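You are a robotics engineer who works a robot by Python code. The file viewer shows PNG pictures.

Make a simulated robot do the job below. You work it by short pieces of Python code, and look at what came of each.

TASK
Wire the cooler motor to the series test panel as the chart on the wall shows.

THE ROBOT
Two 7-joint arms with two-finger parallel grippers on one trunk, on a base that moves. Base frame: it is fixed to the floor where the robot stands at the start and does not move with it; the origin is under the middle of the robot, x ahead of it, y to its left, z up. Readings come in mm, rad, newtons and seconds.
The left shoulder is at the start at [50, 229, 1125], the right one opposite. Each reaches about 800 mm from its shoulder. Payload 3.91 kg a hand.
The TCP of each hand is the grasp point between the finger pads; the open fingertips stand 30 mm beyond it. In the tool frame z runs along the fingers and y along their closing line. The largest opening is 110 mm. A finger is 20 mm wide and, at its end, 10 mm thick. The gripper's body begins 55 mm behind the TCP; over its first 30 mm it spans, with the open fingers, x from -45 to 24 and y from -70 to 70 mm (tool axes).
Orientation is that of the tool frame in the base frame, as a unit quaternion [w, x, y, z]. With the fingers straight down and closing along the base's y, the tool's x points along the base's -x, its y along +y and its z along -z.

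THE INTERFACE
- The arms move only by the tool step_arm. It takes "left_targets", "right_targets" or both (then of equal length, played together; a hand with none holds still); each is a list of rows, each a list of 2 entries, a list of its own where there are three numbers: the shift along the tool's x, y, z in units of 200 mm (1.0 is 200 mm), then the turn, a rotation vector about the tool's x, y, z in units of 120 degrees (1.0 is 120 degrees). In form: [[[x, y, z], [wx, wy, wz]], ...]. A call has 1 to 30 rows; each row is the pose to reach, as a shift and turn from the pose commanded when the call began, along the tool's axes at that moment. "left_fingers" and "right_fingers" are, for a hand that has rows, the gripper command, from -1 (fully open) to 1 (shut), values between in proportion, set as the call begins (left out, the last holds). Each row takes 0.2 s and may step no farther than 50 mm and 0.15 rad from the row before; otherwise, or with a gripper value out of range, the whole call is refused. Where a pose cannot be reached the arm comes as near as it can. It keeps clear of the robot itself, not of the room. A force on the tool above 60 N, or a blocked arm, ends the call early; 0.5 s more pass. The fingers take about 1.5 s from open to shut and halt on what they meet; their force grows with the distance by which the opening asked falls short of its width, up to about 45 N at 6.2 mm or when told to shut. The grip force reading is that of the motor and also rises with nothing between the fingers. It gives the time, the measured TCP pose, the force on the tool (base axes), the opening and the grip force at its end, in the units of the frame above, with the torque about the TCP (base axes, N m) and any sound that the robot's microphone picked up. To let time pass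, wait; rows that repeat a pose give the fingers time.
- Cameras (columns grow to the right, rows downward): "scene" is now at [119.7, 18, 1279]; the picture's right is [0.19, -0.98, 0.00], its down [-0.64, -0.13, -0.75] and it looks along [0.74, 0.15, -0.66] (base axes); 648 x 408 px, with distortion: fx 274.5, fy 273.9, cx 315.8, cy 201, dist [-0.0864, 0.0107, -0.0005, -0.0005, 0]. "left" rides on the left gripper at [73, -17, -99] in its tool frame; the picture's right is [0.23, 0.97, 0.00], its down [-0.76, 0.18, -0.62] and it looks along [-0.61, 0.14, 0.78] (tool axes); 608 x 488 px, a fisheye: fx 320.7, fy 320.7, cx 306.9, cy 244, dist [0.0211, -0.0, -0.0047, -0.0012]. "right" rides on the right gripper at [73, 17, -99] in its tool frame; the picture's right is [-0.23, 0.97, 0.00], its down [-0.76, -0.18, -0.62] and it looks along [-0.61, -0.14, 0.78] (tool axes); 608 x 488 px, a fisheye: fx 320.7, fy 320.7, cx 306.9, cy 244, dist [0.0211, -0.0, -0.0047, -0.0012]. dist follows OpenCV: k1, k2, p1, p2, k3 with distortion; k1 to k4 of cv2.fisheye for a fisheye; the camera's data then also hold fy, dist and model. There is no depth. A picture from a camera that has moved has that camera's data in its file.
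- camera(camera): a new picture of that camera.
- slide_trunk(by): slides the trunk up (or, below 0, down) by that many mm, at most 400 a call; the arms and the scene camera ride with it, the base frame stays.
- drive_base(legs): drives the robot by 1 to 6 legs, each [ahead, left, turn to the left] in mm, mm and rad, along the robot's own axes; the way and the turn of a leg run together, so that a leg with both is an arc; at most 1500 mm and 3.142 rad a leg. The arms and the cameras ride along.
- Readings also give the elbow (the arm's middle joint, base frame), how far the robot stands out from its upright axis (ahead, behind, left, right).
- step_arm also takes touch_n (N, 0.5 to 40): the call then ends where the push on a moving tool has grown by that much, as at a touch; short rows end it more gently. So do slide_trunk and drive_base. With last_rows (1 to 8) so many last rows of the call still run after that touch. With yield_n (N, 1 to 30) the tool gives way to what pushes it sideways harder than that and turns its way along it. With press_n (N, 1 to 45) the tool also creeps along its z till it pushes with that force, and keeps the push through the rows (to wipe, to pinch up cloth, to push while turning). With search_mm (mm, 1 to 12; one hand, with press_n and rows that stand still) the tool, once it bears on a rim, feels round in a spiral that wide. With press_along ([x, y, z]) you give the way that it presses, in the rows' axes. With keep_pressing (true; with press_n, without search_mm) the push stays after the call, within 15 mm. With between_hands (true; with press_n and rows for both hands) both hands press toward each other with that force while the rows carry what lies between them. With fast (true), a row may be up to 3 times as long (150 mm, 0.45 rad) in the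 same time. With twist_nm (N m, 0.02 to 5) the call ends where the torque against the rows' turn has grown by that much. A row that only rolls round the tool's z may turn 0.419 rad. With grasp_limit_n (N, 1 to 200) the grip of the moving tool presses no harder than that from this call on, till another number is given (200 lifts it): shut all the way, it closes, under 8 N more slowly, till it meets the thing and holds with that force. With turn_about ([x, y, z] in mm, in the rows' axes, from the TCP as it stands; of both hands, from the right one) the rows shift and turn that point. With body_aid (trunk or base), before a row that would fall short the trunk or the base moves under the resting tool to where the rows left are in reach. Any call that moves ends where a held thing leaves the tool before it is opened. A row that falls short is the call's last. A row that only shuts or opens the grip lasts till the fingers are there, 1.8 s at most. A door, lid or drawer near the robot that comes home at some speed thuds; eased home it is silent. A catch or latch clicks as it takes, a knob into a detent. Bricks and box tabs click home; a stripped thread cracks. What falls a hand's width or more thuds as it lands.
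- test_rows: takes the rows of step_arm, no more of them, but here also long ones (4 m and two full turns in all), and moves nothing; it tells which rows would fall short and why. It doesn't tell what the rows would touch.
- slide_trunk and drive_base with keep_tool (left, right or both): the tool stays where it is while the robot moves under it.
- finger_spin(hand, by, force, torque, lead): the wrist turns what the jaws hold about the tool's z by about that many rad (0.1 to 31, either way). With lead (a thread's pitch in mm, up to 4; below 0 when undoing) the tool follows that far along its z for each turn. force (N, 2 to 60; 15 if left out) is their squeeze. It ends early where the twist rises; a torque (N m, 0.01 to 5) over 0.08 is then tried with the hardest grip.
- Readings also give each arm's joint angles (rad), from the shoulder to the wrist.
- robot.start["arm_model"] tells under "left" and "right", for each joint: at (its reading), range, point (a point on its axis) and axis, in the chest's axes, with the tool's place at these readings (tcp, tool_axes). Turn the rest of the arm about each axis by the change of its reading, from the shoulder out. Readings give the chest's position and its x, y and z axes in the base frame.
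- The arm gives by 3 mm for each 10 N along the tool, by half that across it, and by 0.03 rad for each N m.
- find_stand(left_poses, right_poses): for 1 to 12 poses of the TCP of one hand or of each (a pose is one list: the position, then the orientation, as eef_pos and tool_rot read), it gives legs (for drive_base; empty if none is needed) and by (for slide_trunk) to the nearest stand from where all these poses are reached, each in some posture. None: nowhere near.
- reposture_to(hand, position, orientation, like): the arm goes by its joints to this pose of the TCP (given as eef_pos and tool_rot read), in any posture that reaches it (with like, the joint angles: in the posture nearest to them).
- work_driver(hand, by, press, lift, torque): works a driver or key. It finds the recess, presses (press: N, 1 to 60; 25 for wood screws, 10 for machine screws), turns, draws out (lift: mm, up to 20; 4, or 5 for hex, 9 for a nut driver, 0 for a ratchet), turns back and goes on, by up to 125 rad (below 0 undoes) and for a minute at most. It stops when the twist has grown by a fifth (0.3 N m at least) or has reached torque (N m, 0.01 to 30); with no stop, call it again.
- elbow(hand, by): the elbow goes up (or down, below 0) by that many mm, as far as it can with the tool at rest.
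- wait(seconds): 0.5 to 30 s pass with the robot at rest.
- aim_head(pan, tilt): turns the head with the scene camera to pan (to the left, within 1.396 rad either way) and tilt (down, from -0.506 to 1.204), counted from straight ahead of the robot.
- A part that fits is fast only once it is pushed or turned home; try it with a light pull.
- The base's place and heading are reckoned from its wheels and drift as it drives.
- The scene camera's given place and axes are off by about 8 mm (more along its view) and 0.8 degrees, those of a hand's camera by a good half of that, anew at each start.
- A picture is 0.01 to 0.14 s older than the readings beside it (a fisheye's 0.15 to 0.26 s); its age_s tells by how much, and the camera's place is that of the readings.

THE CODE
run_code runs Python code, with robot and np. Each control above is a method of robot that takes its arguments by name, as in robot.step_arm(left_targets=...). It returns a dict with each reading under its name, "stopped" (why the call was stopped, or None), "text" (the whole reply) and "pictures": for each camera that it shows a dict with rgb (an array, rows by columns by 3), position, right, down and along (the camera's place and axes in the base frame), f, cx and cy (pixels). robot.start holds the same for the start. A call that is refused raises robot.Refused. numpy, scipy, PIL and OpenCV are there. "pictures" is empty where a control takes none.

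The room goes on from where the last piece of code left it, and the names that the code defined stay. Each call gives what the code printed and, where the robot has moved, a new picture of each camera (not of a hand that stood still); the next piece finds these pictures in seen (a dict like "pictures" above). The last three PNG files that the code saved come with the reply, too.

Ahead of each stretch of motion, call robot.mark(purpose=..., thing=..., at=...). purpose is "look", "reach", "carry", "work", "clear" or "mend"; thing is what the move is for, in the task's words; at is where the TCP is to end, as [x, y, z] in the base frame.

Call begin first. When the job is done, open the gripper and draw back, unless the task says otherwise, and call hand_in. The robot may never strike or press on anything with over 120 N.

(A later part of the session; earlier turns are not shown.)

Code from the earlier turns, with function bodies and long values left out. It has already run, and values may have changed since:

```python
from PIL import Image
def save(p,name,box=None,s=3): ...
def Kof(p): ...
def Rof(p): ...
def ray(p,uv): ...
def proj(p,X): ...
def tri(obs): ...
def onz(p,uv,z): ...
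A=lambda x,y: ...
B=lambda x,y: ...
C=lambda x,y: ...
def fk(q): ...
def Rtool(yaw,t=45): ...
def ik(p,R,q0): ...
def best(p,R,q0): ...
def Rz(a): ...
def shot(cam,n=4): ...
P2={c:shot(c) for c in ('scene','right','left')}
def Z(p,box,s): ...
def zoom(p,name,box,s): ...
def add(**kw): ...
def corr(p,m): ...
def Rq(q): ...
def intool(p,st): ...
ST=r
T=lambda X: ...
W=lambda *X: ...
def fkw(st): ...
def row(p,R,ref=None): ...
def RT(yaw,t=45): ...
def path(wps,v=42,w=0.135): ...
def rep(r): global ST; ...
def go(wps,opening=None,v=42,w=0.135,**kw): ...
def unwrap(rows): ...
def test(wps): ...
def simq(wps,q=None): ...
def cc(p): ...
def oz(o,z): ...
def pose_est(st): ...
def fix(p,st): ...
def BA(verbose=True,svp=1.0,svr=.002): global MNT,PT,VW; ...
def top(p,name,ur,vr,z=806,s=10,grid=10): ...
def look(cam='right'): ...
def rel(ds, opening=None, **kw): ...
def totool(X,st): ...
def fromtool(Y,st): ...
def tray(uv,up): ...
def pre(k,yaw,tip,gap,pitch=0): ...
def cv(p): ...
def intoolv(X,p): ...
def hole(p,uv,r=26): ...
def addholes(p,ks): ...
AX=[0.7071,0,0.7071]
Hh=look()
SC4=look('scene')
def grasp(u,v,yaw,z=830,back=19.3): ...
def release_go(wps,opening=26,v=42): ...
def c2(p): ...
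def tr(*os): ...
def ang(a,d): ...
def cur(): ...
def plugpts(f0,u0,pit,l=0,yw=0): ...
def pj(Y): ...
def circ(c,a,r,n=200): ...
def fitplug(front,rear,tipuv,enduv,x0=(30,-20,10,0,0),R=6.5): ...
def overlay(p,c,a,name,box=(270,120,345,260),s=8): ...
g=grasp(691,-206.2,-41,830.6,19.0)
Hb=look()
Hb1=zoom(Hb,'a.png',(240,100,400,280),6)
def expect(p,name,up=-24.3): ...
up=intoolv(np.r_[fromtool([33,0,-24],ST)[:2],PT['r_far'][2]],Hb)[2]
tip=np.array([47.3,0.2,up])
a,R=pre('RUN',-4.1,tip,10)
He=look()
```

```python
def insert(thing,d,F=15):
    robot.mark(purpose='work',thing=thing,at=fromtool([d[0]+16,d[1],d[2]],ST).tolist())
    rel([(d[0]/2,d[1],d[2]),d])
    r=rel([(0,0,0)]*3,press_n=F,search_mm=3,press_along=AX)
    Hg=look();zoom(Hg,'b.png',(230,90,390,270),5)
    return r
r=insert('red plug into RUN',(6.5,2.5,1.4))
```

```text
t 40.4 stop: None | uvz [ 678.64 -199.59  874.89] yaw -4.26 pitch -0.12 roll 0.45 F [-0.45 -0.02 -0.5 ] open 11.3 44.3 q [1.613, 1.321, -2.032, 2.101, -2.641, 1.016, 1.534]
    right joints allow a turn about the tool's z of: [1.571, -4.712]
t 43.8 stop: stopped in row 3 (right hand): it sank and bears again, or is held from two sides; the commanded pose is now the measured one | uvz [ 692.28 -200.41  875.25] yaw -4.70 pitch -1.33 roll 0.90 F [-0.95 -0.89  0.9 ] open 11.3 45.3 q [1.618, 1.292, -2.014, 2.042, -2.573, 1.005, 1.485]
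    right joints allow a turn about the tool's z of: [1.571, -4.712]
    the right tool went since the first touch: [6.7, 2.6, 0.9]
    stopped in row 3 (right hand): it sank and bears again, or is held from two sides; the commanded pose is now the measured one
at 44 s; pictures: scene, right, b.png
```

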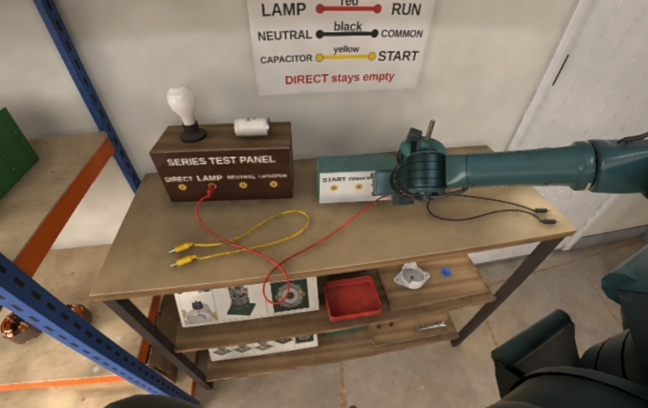

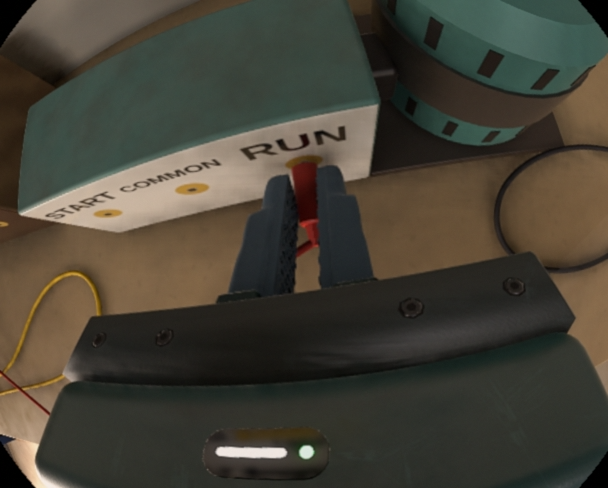

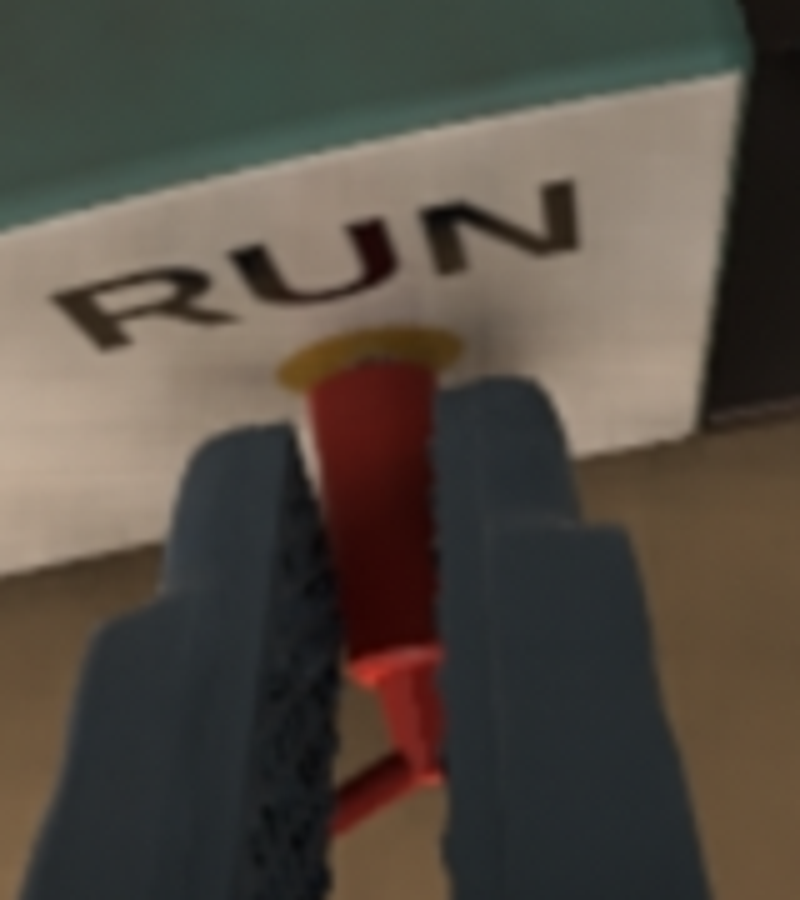

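```python
r=rel([(2,0,0),(4,0,0),(5.5,0,0),(7,0,0),(7,0,0)],touch_n=24)
Hg=look();zoom(Hg,'b.png',(230,90,390,270),5)
for k in ('START','COMMON'): print(proj(cc(Hg),PT[k]),np.array(hole(Hg,proj(cc(Hg),PT[k]))[1]))
```

```text
t 45.1 stop: None | uvz [ 694.48 -199.6   874.69] yaw -4.75 pitch -1.87 roll 1.03 F [-8.88 -1.92  3.7 ] open 11.3 44.6 q [1.618, 1.281, -2.011, 2.026, -2.553, 1.005, 1.473]
    right joints allow a turn about the tool's z of: [1.571, -4.712]
    heard: snap
[107.98 217.99] [106.9  215.78]
[192.35 193.63] [191.97 192.22]
at 45 s; pictures: scene, b.png
```

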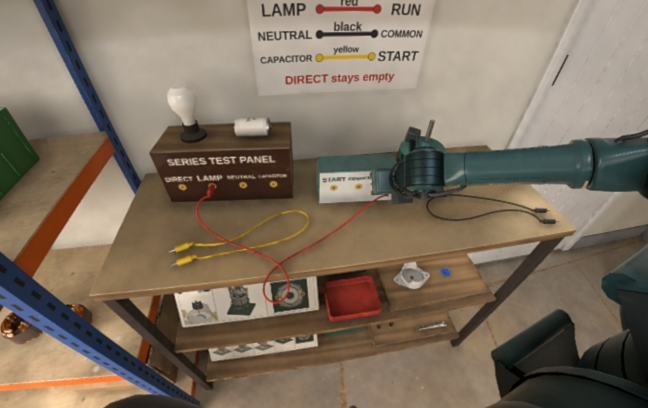

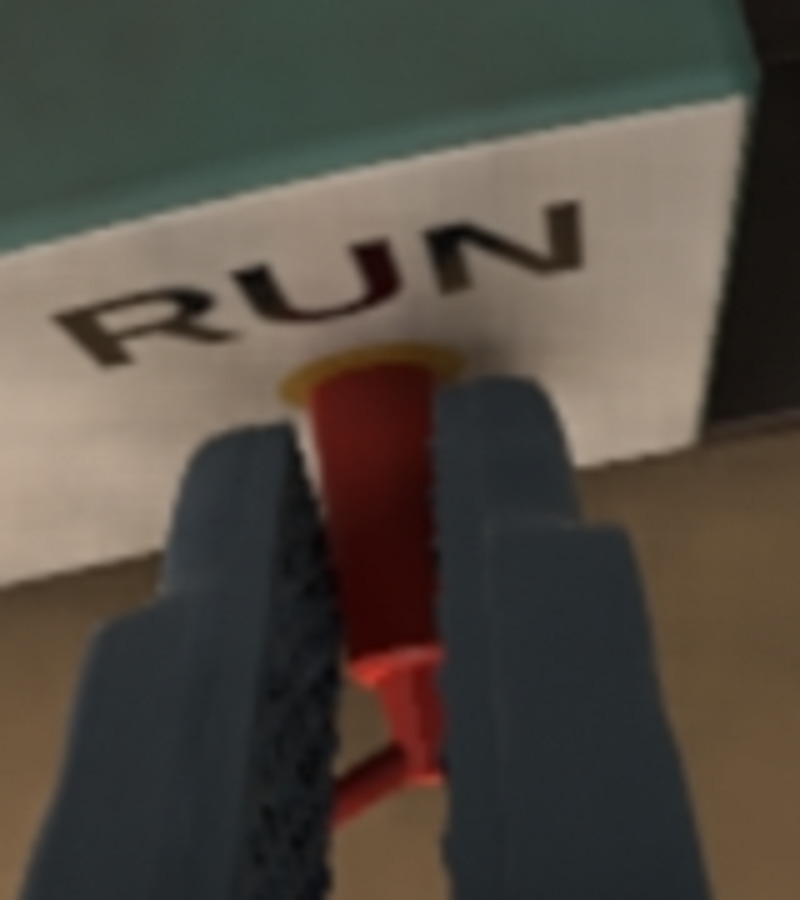

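```python
r=rel([(1.5,0,0),(3,0,0),(3,0,0)])
Hg2=look()
def side(ps,name,box=(275,145,335,190),s=9):
    Image.fromarray(np.hstack([np.array(Image.fromarray(p['rgb']).crop(box).resize(((box[2]-box[0])*s,(box[3]-box[1])*s),Image.BICUBIC)) for p in ps])).save(name)
side([Hh,Hg,Hg2],'a.png')
```

```text
t 45.7 stop: None | uvz [ 694.94 -199.42  874.92] yaw -4.55 pitch -2.01 roll 0.95 F [-11.94  -0.2    4.2 ] open 11.3 44.6 q [1.618, 1.281, -2.009, 2.023, -2.548, 1.0, 1.466]
    right joints allow a turn about the tool's z of: [1.571, -4.712]
at 46 s; pictures: scene, a.png
```

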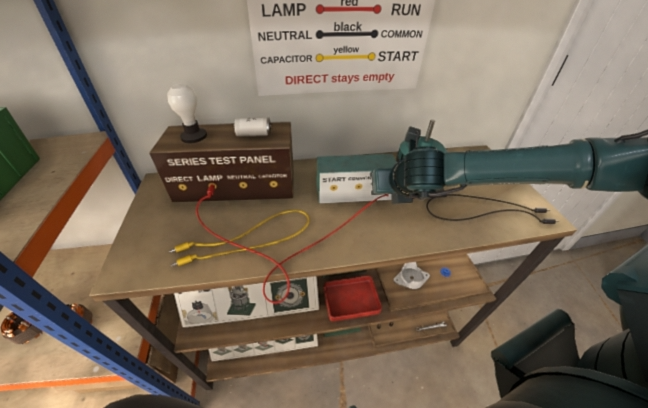

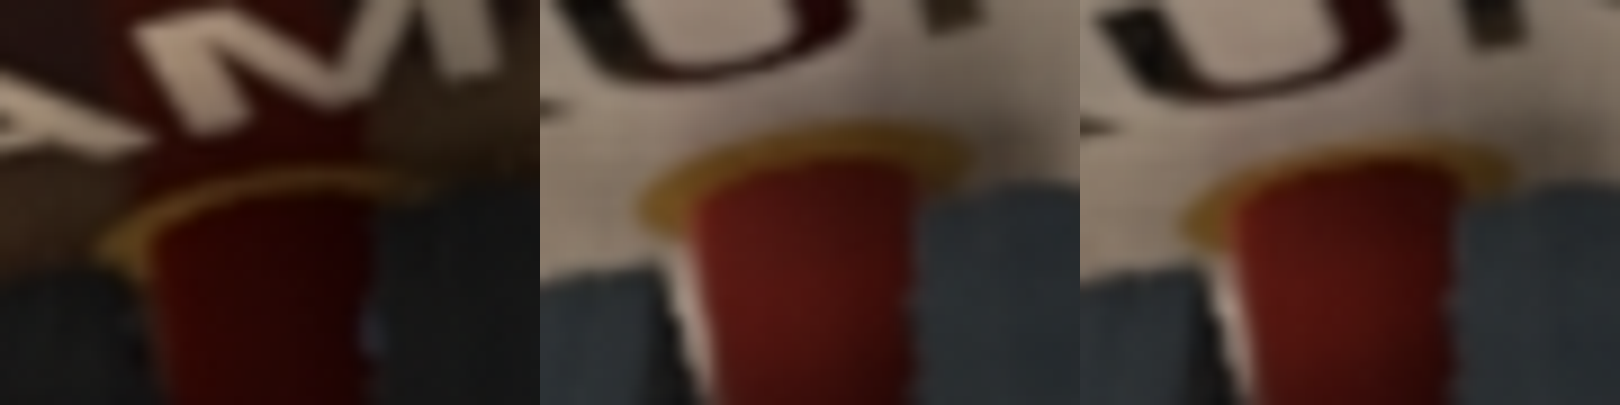

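```python
robot.mark(purpose='work',thing='light pull on the red plug in RUN',at=fromtool([-1,0,0],ST).tolist())
rel([(-4,0,0)]+[(-7,0,0)]*3)
Hg3=look();side([Hg2,Hg3],'a.png')
top(P2['scene'],'b.png',(540,680),(-670,-520),s=6);top(SC4,'c.png',(540,680),(-670,-520),s=6)
SC5=look('scene');top(SC5,'b.png',(540,680),(-670,-520),s=6)
```

```text
t 46.6 stop: None | uvz [ 694.13 -199.68  875.04] yaw -4.48 pitch -1.59 roll 0.89 F [ 0.27 -0.12  0.5 ] open 11.3 44.9 q [1.613, 1.286, -2.007, 2.033, -2.566, 1.002, 1.477]
    right joints allow a turn about the tool's z of: [1.571, -4.712]
at 47 s; pictures: scene, a.png, c.png, b.png
```

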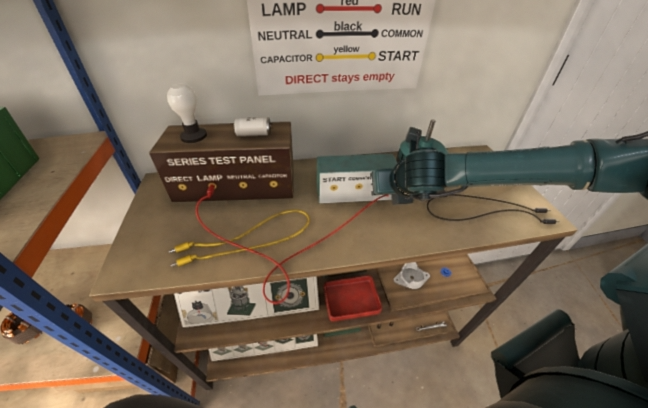

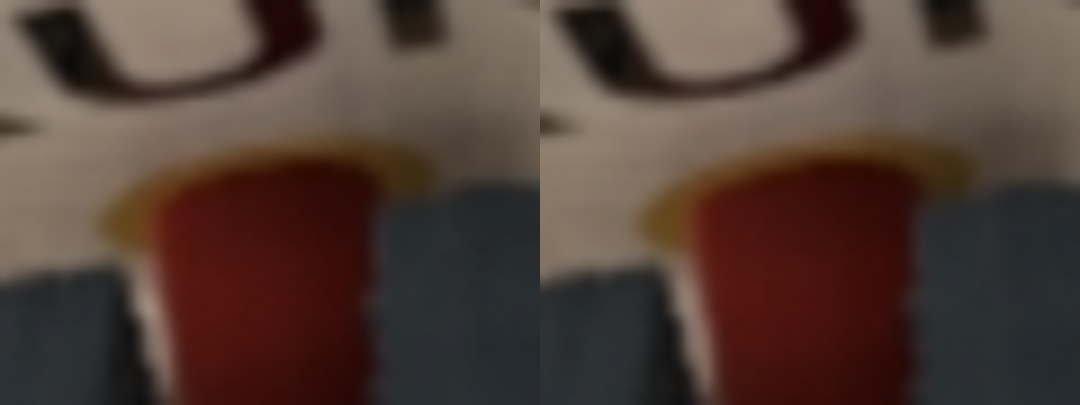

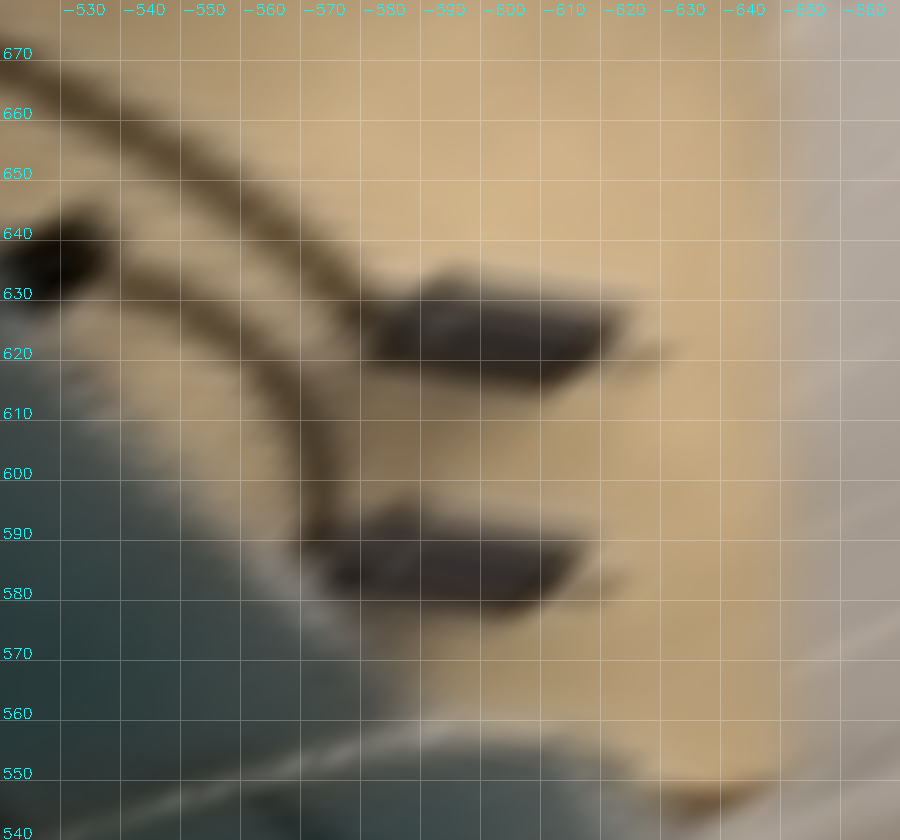

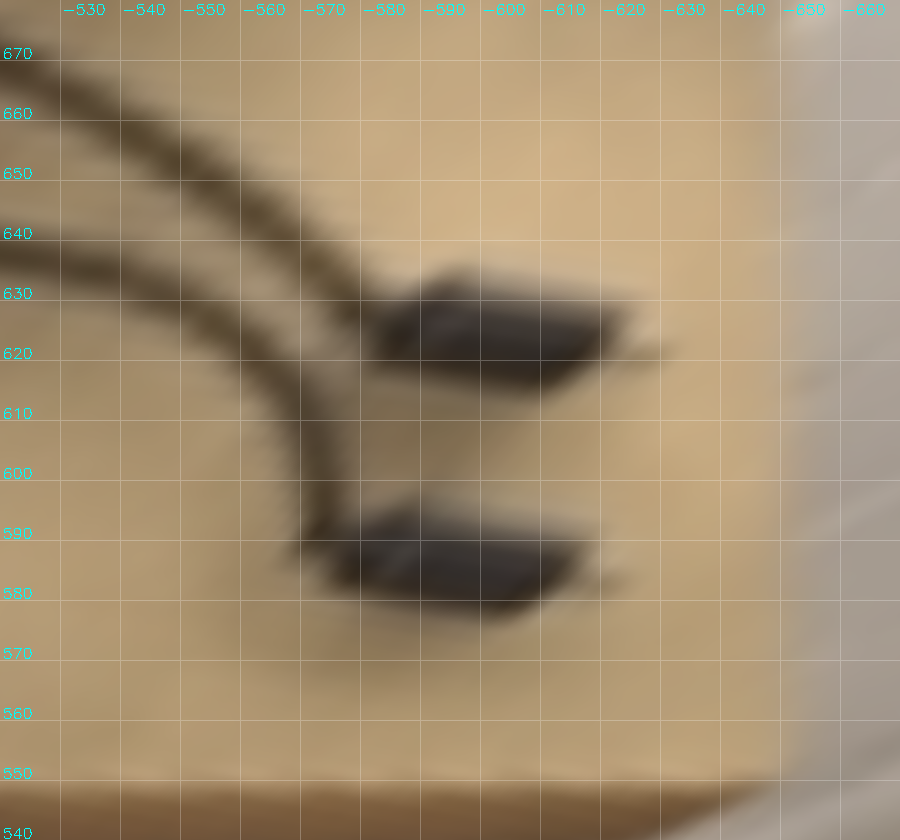

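```python
r=rel([(-2,0,0)]*3)
Hg4=look();side([Hg2,Hg3,Hg4],'b.png')
g=grasp(586,-596.5,-96,866)
wp=[(W(672,-200,906),RT(-5)),(W(625,-330,915),RT(-40)),(W(590,-560,892),RT(-92)),g]
tt=robot.test_rows(right_targets=[row(*x) for x in wp+[grasp(586,-596.5,-96)]])['text'];print(tt)
if T(r['right_force'])[0]>1.5 and 'every row' in tt:
    robot.mark(purpose='reach',thing='plug of the black lead',at=g[0].tolist())
    release_go(wp)
    H=look();top(H,'a.png',(550,650),(-650,-550),z=806.3)
```

```text
t 47.3 stop: None | uvz [ 694.29 -199.94  875.24] yaw -4.39 pitch -1.37 roll 0.80 F [ 4.99  1.59 -0.7 ] open 11.3 45.6 q [1.611, 1.29, -2.005, 2.035, -2.573, 0.998, 1.478]
    right joints allow a turn about the tool's z of: [1.571, -4.712]
every row is in reach
t 51.4 stop: None | uvz [ 585.78 -577.16  866.17] yaw -96.37 pitch 0.13 roll 0.53 F [ 0.17  0.14 -1.  ] open 26.2 0.2 q [1.602, 1.557, -2.012, 1.428, -2.281, 1.435, 1.997]
    right joints allow a turn about the tool's z of: [0.873, -4.887]
at 51 s; pictures: scene, right, b.png, a.png
```

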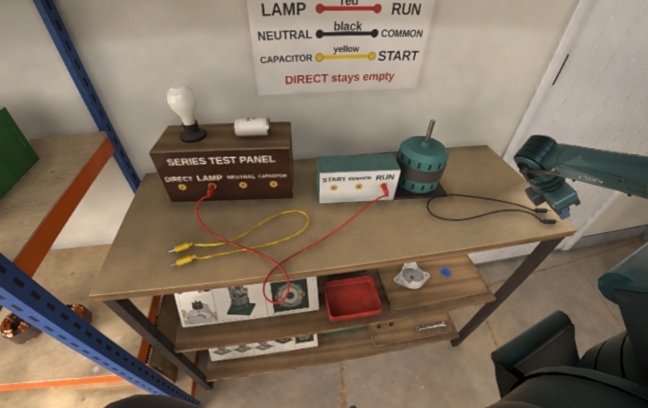

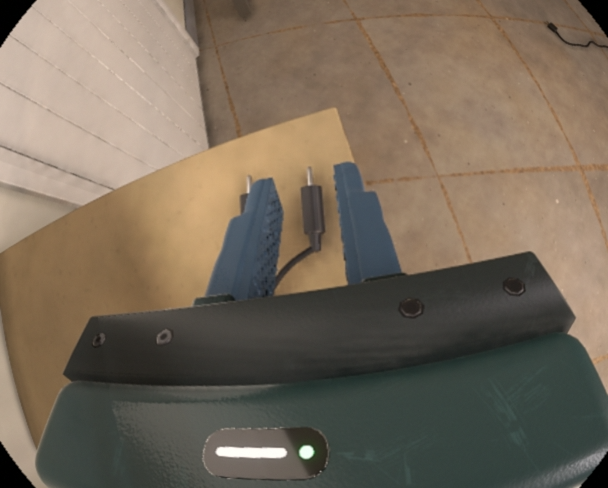

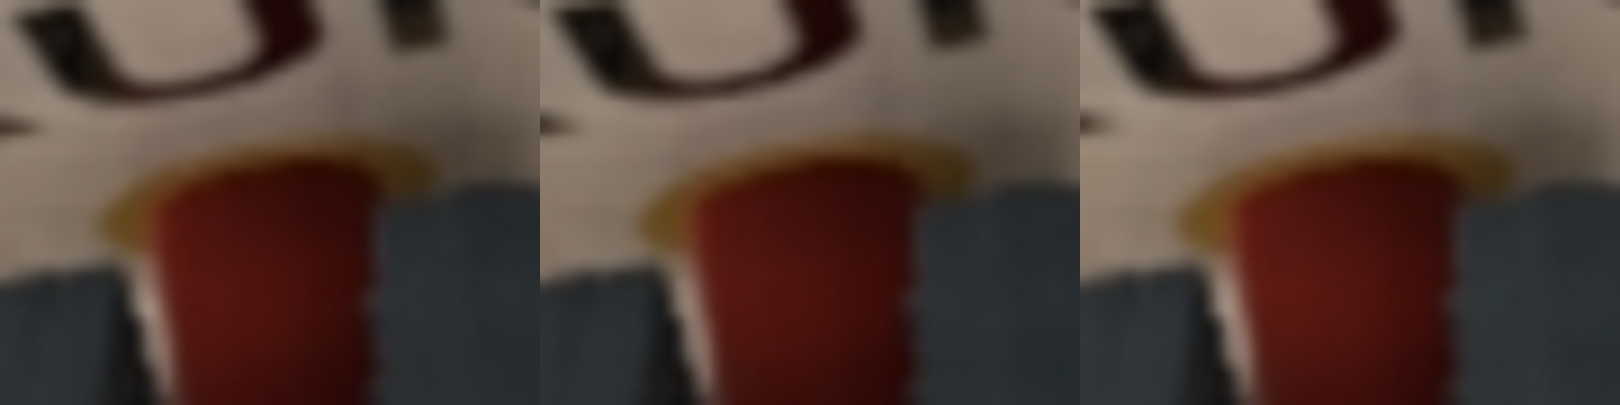

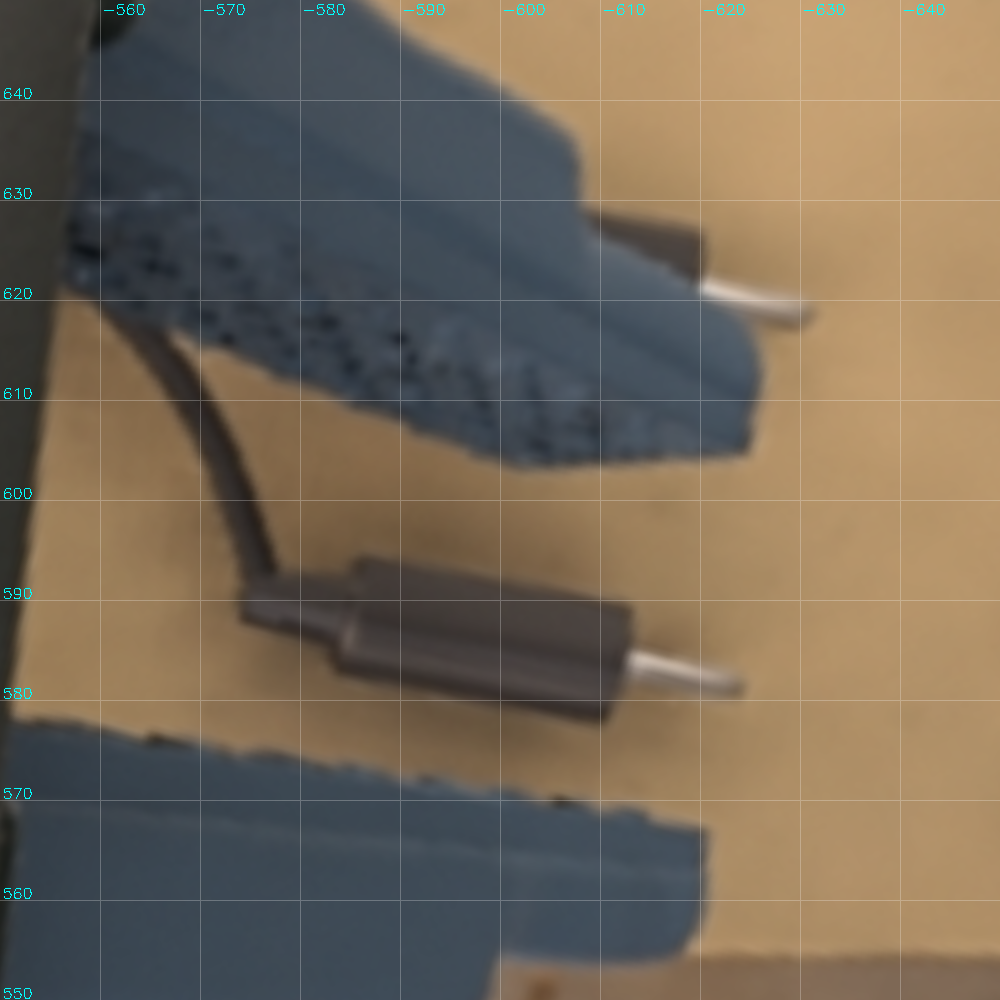

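```python
g=grasp(586.2,-598,-100.1,830.3,19.2)
robot.mark(purpose='reach',thing='plug of the black lead',at=g[0].tolist())
go([g],v=10,touch_n=5)
Hb=look();expect(Hb,'a.png');Hb1=zoom(Hb,'b.png',(270,60,360,260),6);Ha=zoom(H,'c.png',(270,90,360,270),6)
```

```text
t 53.4 stop: None | uvz [ 587.44 -579.27  829.97] yaw -99.78 pitch -0.24 roll -0.28 F [ 0.36 -0.16  0.2 ] open 26.2 0.0 q [1.511, 1.471, -2.053, 1.323, -2.211, 1.349, 2.103]
    right joints allow a turn about the tool's z of: [0.873, -5.061]
at 53 s; pictures: scene, right, a.png, b.png, c.png
```

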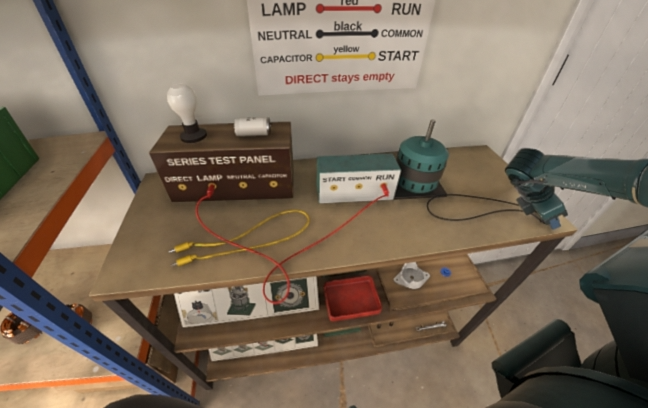

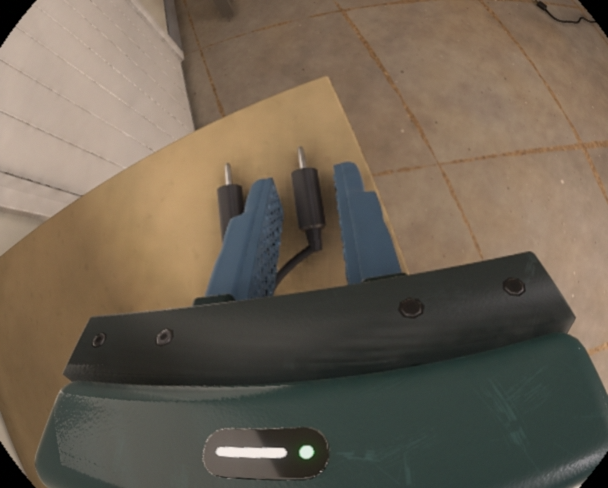

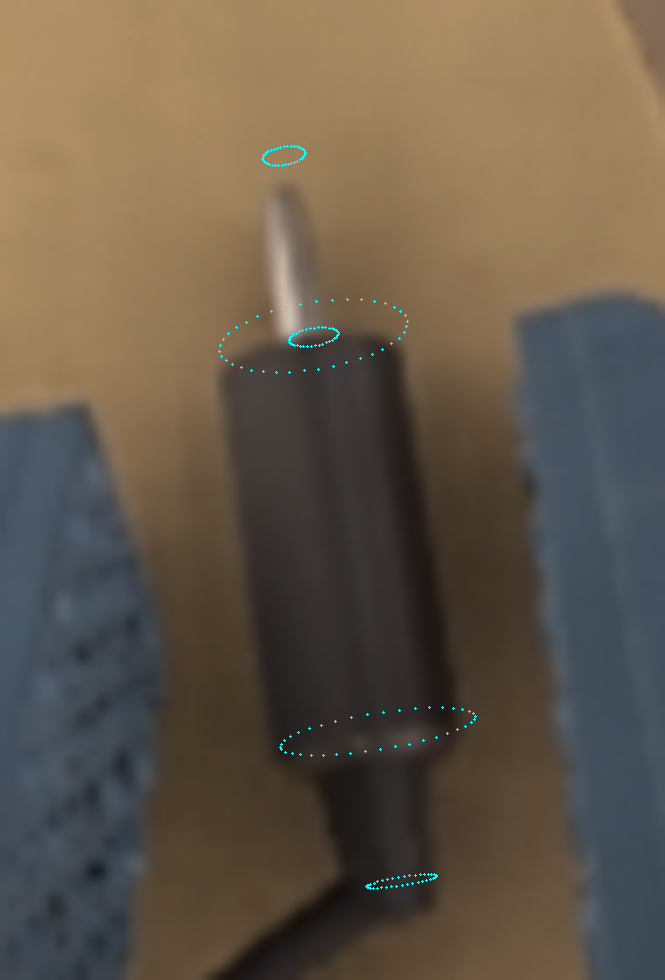

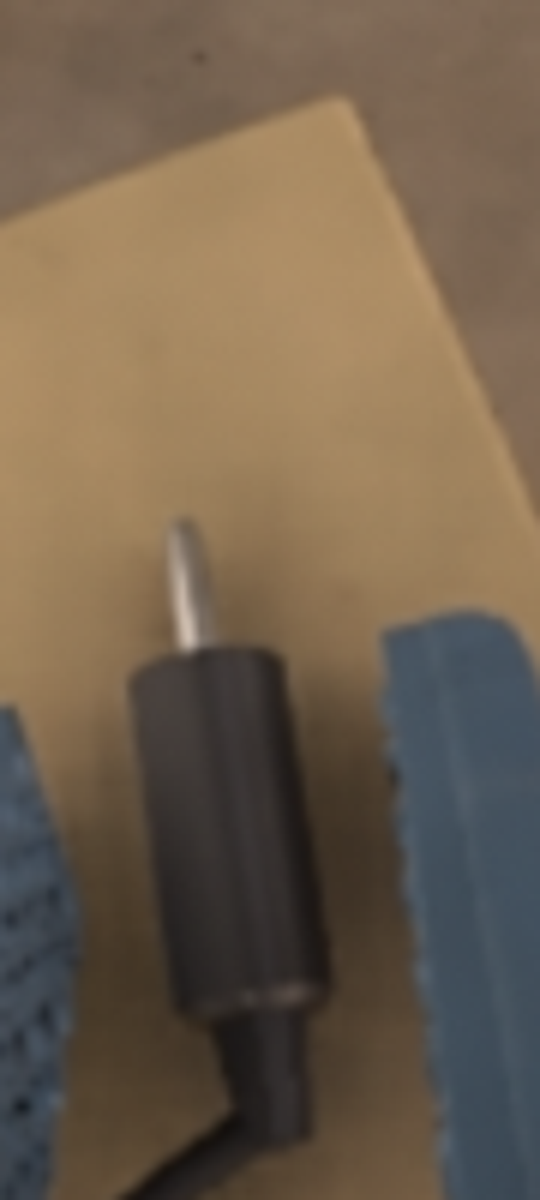

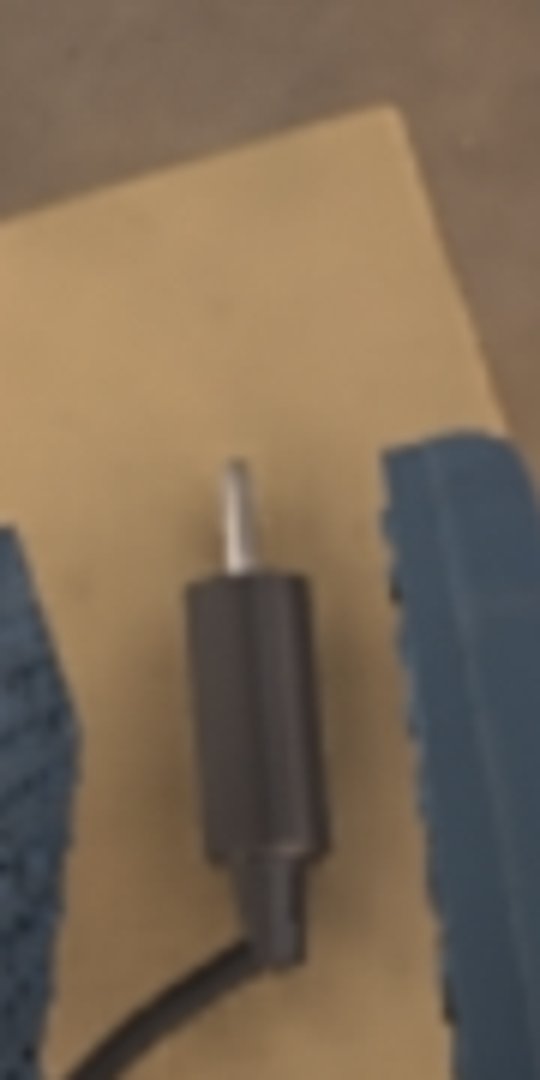

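```python
c1,a1=fitplug([Hb1(*q)[1] for q in [(130,685),(160,658),(240,646),(283,660)]],[Hb1(*q)[1] for q in [(178,1015),(330,990)]],Hb1(182,518)[1],Hb1(285,1142)[1],(31,-24,0,0,0),R=6.3)
rel([(-2.3,0.5,0)])
rel([(0,0,0)],opening=0)
GST=ST;up=806.1-pose_est(ST)[0][2];print(up)
Hc=look();expect(Hc,'a.png',up)
tip=np.array([47.,0,up]);a,R=pre('COMMON',-4.1,tip,10);print(T(a))
wp=[(W(582,-568,868),RT(-98)),(W(555,-400,890),RT(-70)),(W(600,-200,890),RT(-25)),(W(650,-143,880),RT(-6)),(a,R)]
tt=robot.test_rows(right_targets=path(wp,34))['text'];print(tt,len(path(wp,34)))
if 'every row' in tt and 9<ST['right_opening']<14:
    robot.mark(purpose='carry',thing='black plug to COMMON',at=a.tolist())
    go(wp,v=34)
    He=look();expect(He,'b.png',up)
    addholes(He,['START','COMMON']);BA(False);print('socket',intoolv(PT['COMMON'],He),intoolv(PT['START'],He))
```

```text
fit [ 31.27 -25.84  -2.69   0.59  -0.15] cost 4.311514524567043 tip [ 45.25   0.55 -26.5 ] end [ -6.69   0.69 -24.06] sd [0.5  1.13 1.79 0.17 0.39]
t 53.9 stop: None | uvz [ 588.48 -577.    831.27] yaw -99.83 pitch -0.26 roll -0.19 F [ 0.95 -0.32  0.3 ] open 26.2 0.1 q [1.513, 1.47, -2.051, 1.328, -2.211, 1.356, 2.105]
    right joints allow a turn about the tool's z of: [0.873, -5.061]
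t 54.4 stop: None | uvz [ 588.44 -576.96  831.32] yaw -99.78 pitch -0.25 roll -0.18 F [-0.49 -0.11  0.3 ] open 11.3 44.4 q [1.513, 1.47, -2.051, 1.328, -2.211, 1.356, 2.105]
    right joints allow a turn about the tool's z of: [0.873, -5.061]
-25.22160817557176
[ 674.83 -139.63  874.74]
every row is in reach 18
t 58.5 stop: None | uvz [ 677.38 -140.23  871.34] yaw -4.05 pitch -0.04 roll 0.15 F [-0.86  0.28  0.4 ] open 11.3 45.6 q [1.621, 1.134, -2.053, 2.103, -2.642, 1.129, 1.681]
    right joints allow a turn about the tool's z of: [1.396, -4.887]
START [187.85 155.83] [186.77 156.46]
COMMON [295.24 127.78] [295.25 127.84]
socket [ 53.69   0.98 -21.44] [ 53.53  60.59 -21.15]
at 58 s; pictures: scene, right, a.png, b.png
```

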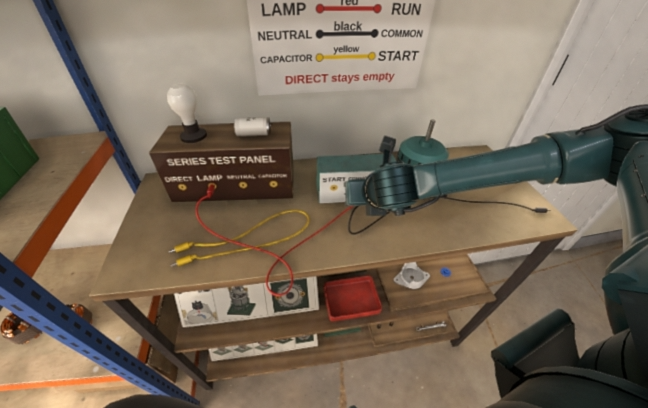

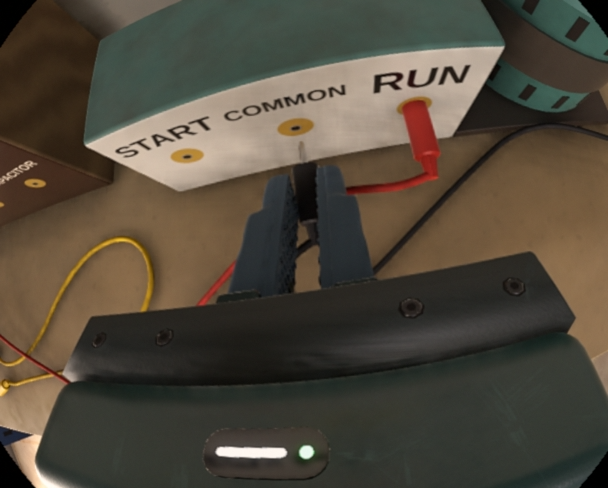

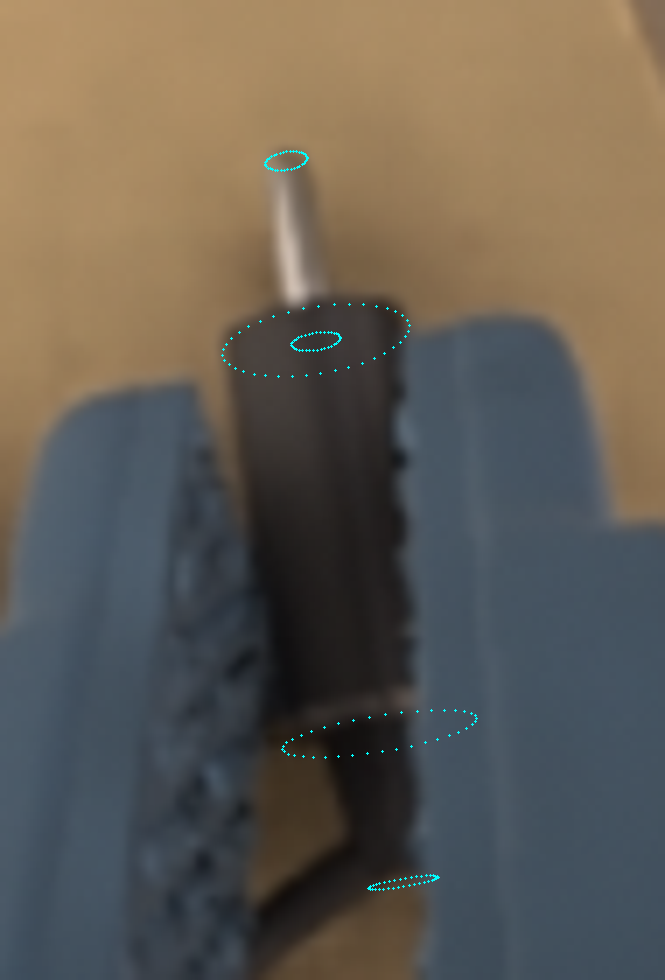

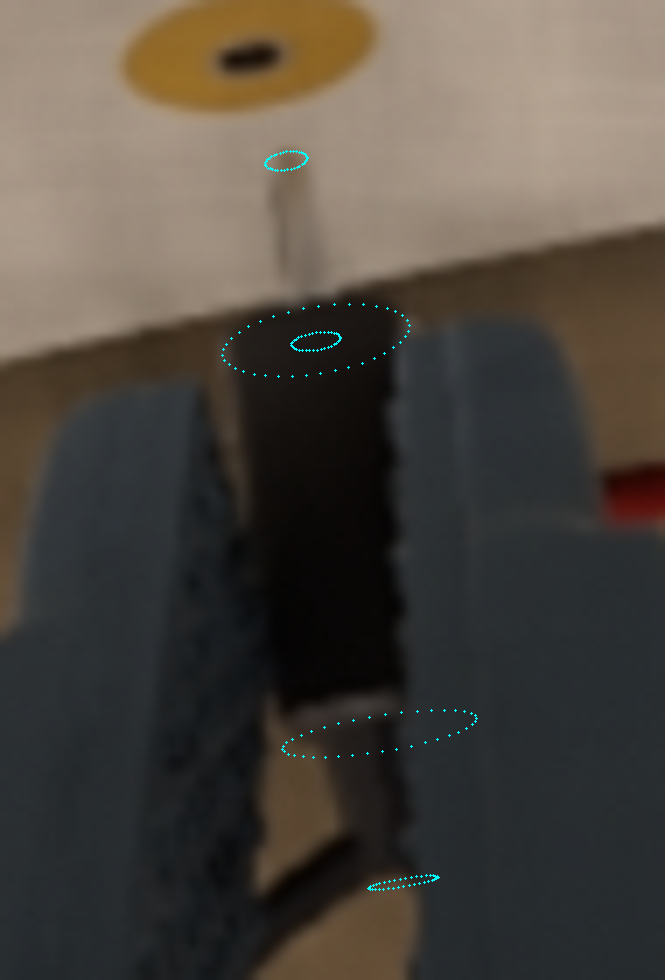

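```python
r=insert('black plug into COMMON',(4.5,1.2,3.7),F=20)
Hg=look();side([Hg2,Hg],'a.png')
```

```text
t 59.1 stop: None | uvz [ 681.43 -139.01  876.53] yaw -4.17 pitch -0.08 roll 0.16 F [ 0.18  1.13 -0.4 ] open 11.3 45.0 q [1.628, 1.127, -2.044, 2.094, -2.625, 1.133, 1.67]
    right joints allow a turn about the tool's z of: [1.396, -4.887]
t 63.4 stop: stopped in row 3 (right hand): it sank and bears again, or is held from two sides; the commanded pose is now the measured one | uvz [ 699.47 -140.99  876.5 ] yaw -4.15 pitch -3.85 roll 0.49 F [-4.34 -1.11  0.6 ] open 11.4 45.1 q [1.642, 1.1, -2.018, 1.998, -2.484, 1.086, 1.562]
    right joints allow a turn about the tool's z of: [1.571, -4.712]
    the right tool went since the first touch: [10.3, 3.6, 0.9]
    heard: snap
    stopped in row 3 (right hand): it sank and bears again, or is held from two sides; the commanded pose is now the measured one
at 63 s; pictures: scene, right, b.png, a.png
```

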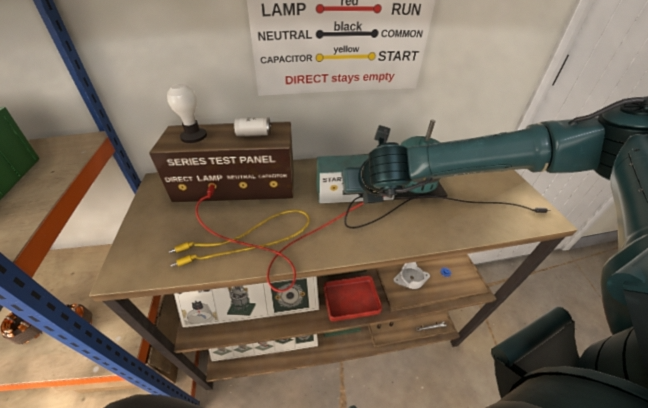

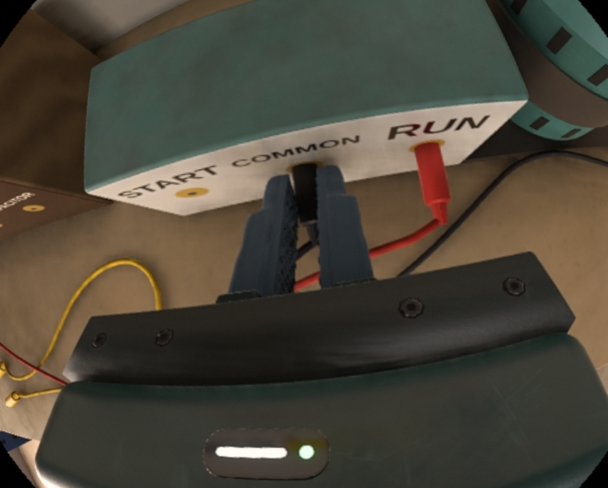

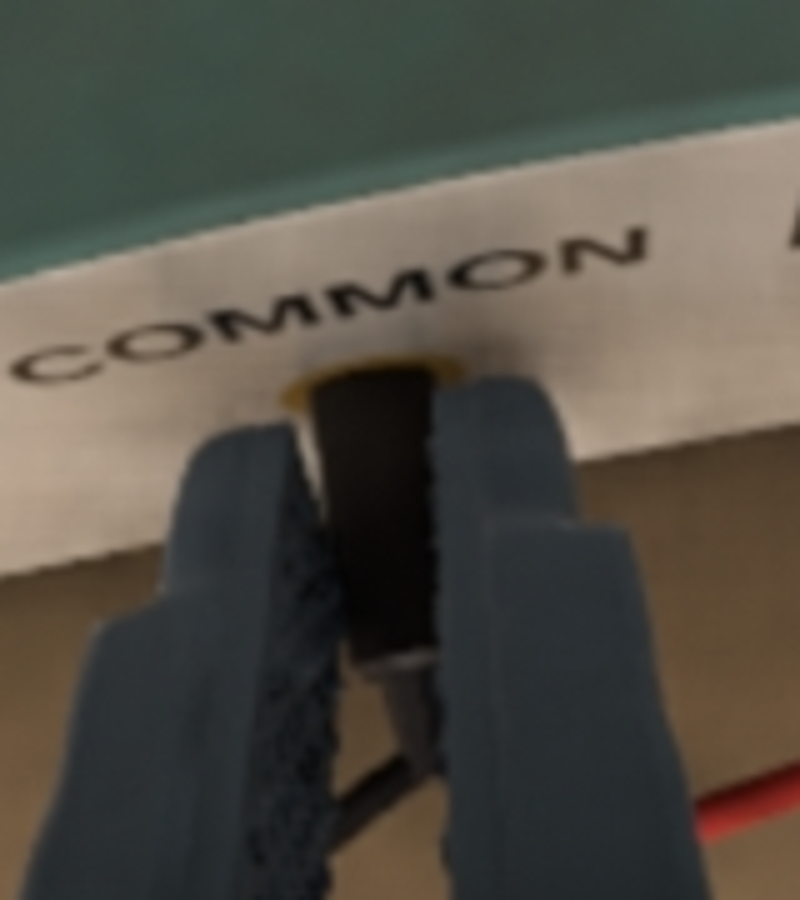

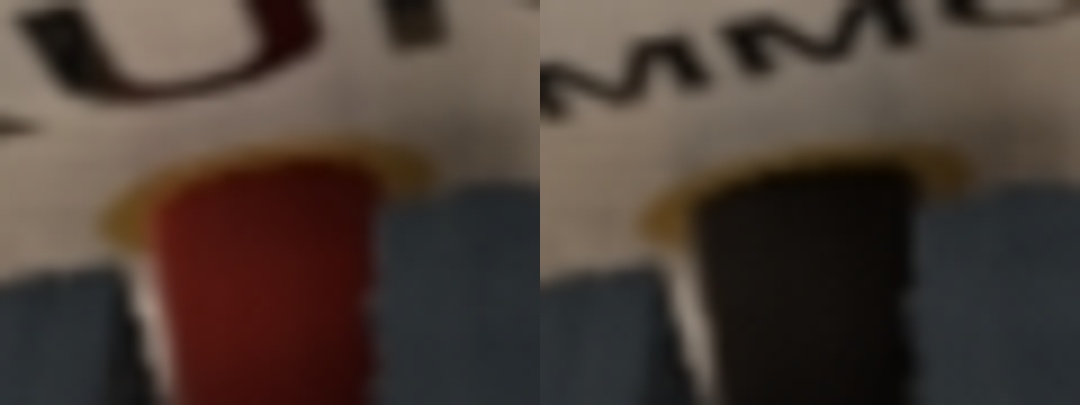

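```python
robot.mark(purpose='work',thing='light pull on the black plug in COMMON',at=fromtool([-1,0,0],ST).tolist())
r=rel([(-1.8,0,0)]*3)
Hg4=look();side([Hg,Hg4],'b.png')
g=grasp(623.7,-605.3,-100,862)
wp=[(W(676,-140,908),RT(-5)),(W(635,-300,918),RT(-40)),(W(627,-565,892),RT(-95)),g]
tt=robot.test_rows(right_targets=[row(*x) for x in wp+[grasp(623.7,-605.3,-100)]])['text'];print(tt)
if T(r['right_force'])[0]>1.5 and 'every row' in tt:
    robot.mark(purpose='reach',thing='second plug of the black lead',at=g[0].tolist())
    release_go(wp)
    H=look();top(H,'a.png',(575,675),(-650,-550),z=806.0)
```

```text
t 64.0 stop: None | uvz [ 699.4  -140.8   876.28] yaw -4.13 pitch -3.75 roll 0.41 F [ 1.85 -0.29 -0.9 ] open 11.4 45.4 q [1.641, 1.101, -2.018, 2.002, -2.491, 1.087, 1.566]
    right joints allow a turn about the tool's z of: [1.571, -4.712]
every row is in reach
t 67.7 stop: None | uvz [ 626.05 -587.28  861.74] yaw -99.80 pitch 0.06 roll 0.19 F [-0.03 -0.31  0.2 ] open 26.4 0.0 q [1.593, 1.377, -2.068, 1.162, -2.159, 1.375, 1.981]
    right joints allow a turn about the tool's z of: [1.047, -4.887]
at 68 s; pictures: scene, right, b.png, a.png
```

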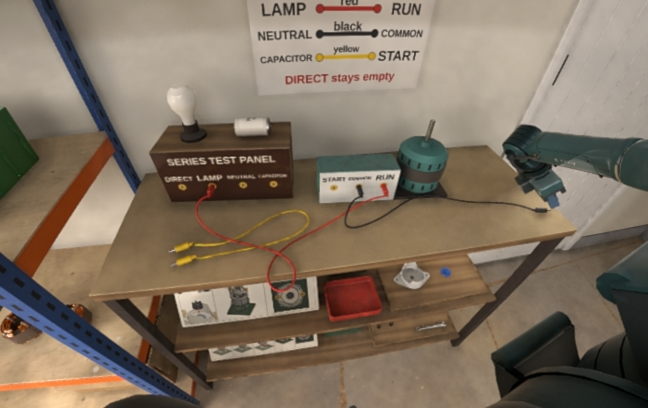

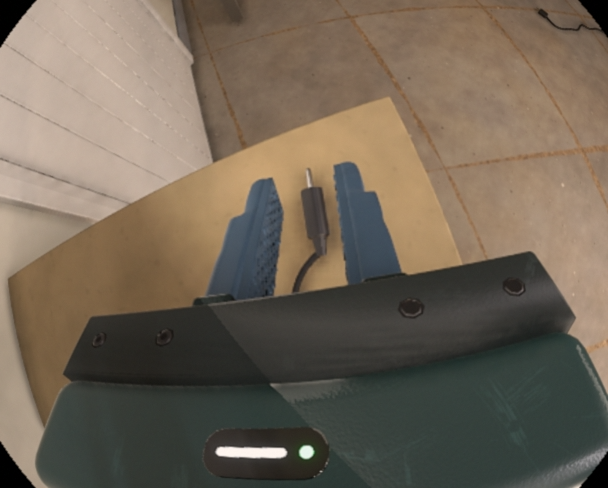

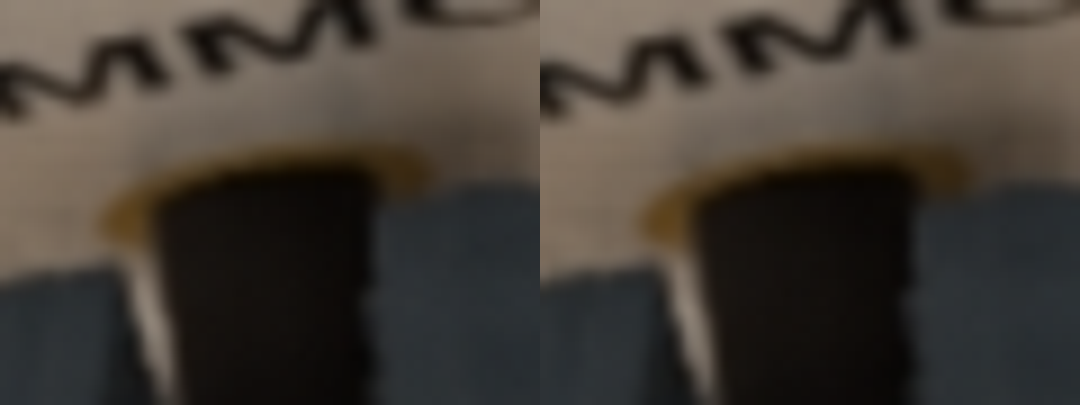

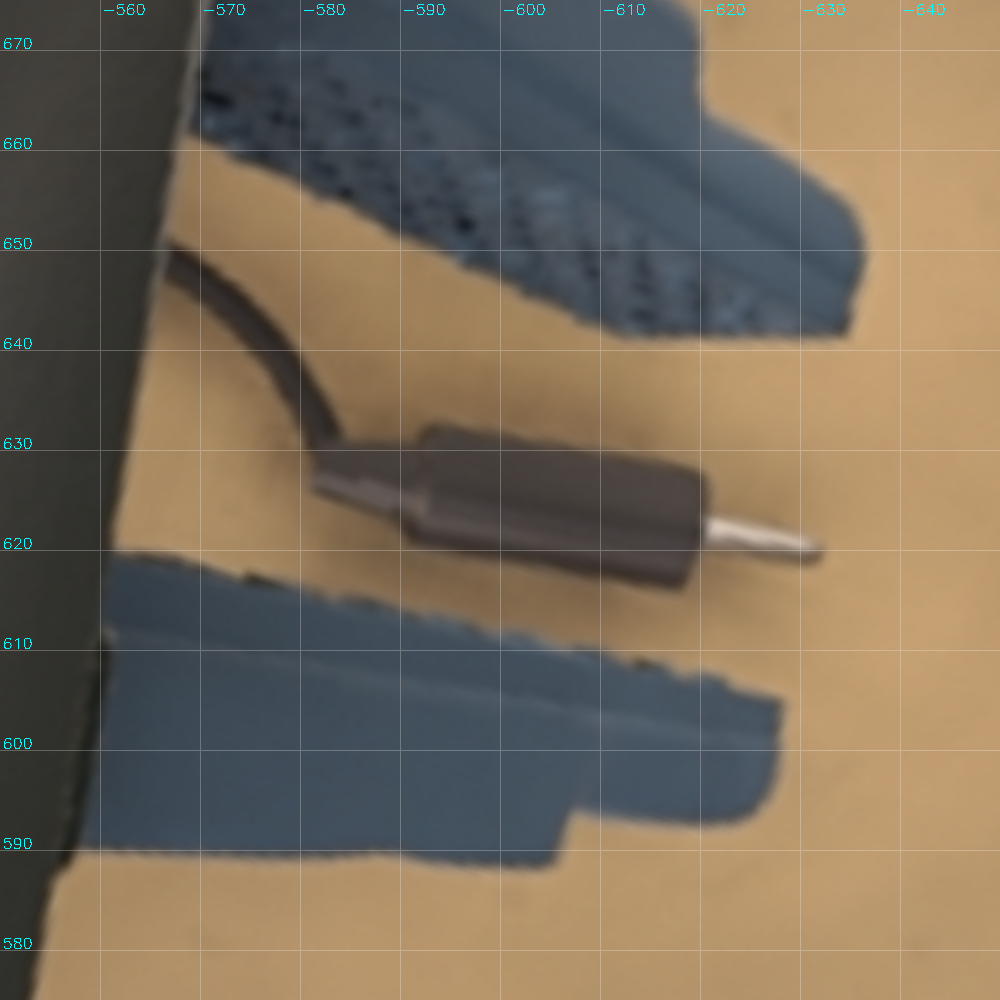

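```python
g=grasp(624.3,-605.2,-99.3,830.5,20.2)
robot.mark(purpose='reach',thing='second plug of the black lead',at=g[0].tolist())
go([g],v=10,touch_n=5)
Hb=look();expect(Hb,'a.png')
```

```text
t 69.4 stop: None | uvz [ 627.21 -584.45  831.51] yaw -99.50 pitch 0.13 roll 0.24 F [0.45 0.02 0.2 ] open 26.4 0.1 q [1.504, 1.328, -2.082, 1.112, -2.124, 1.297, 2.028]
    right joints allow a turn about the tool's z of: [0.873, -5.061]
at 69 s; pictures: scene, right, a.png
```

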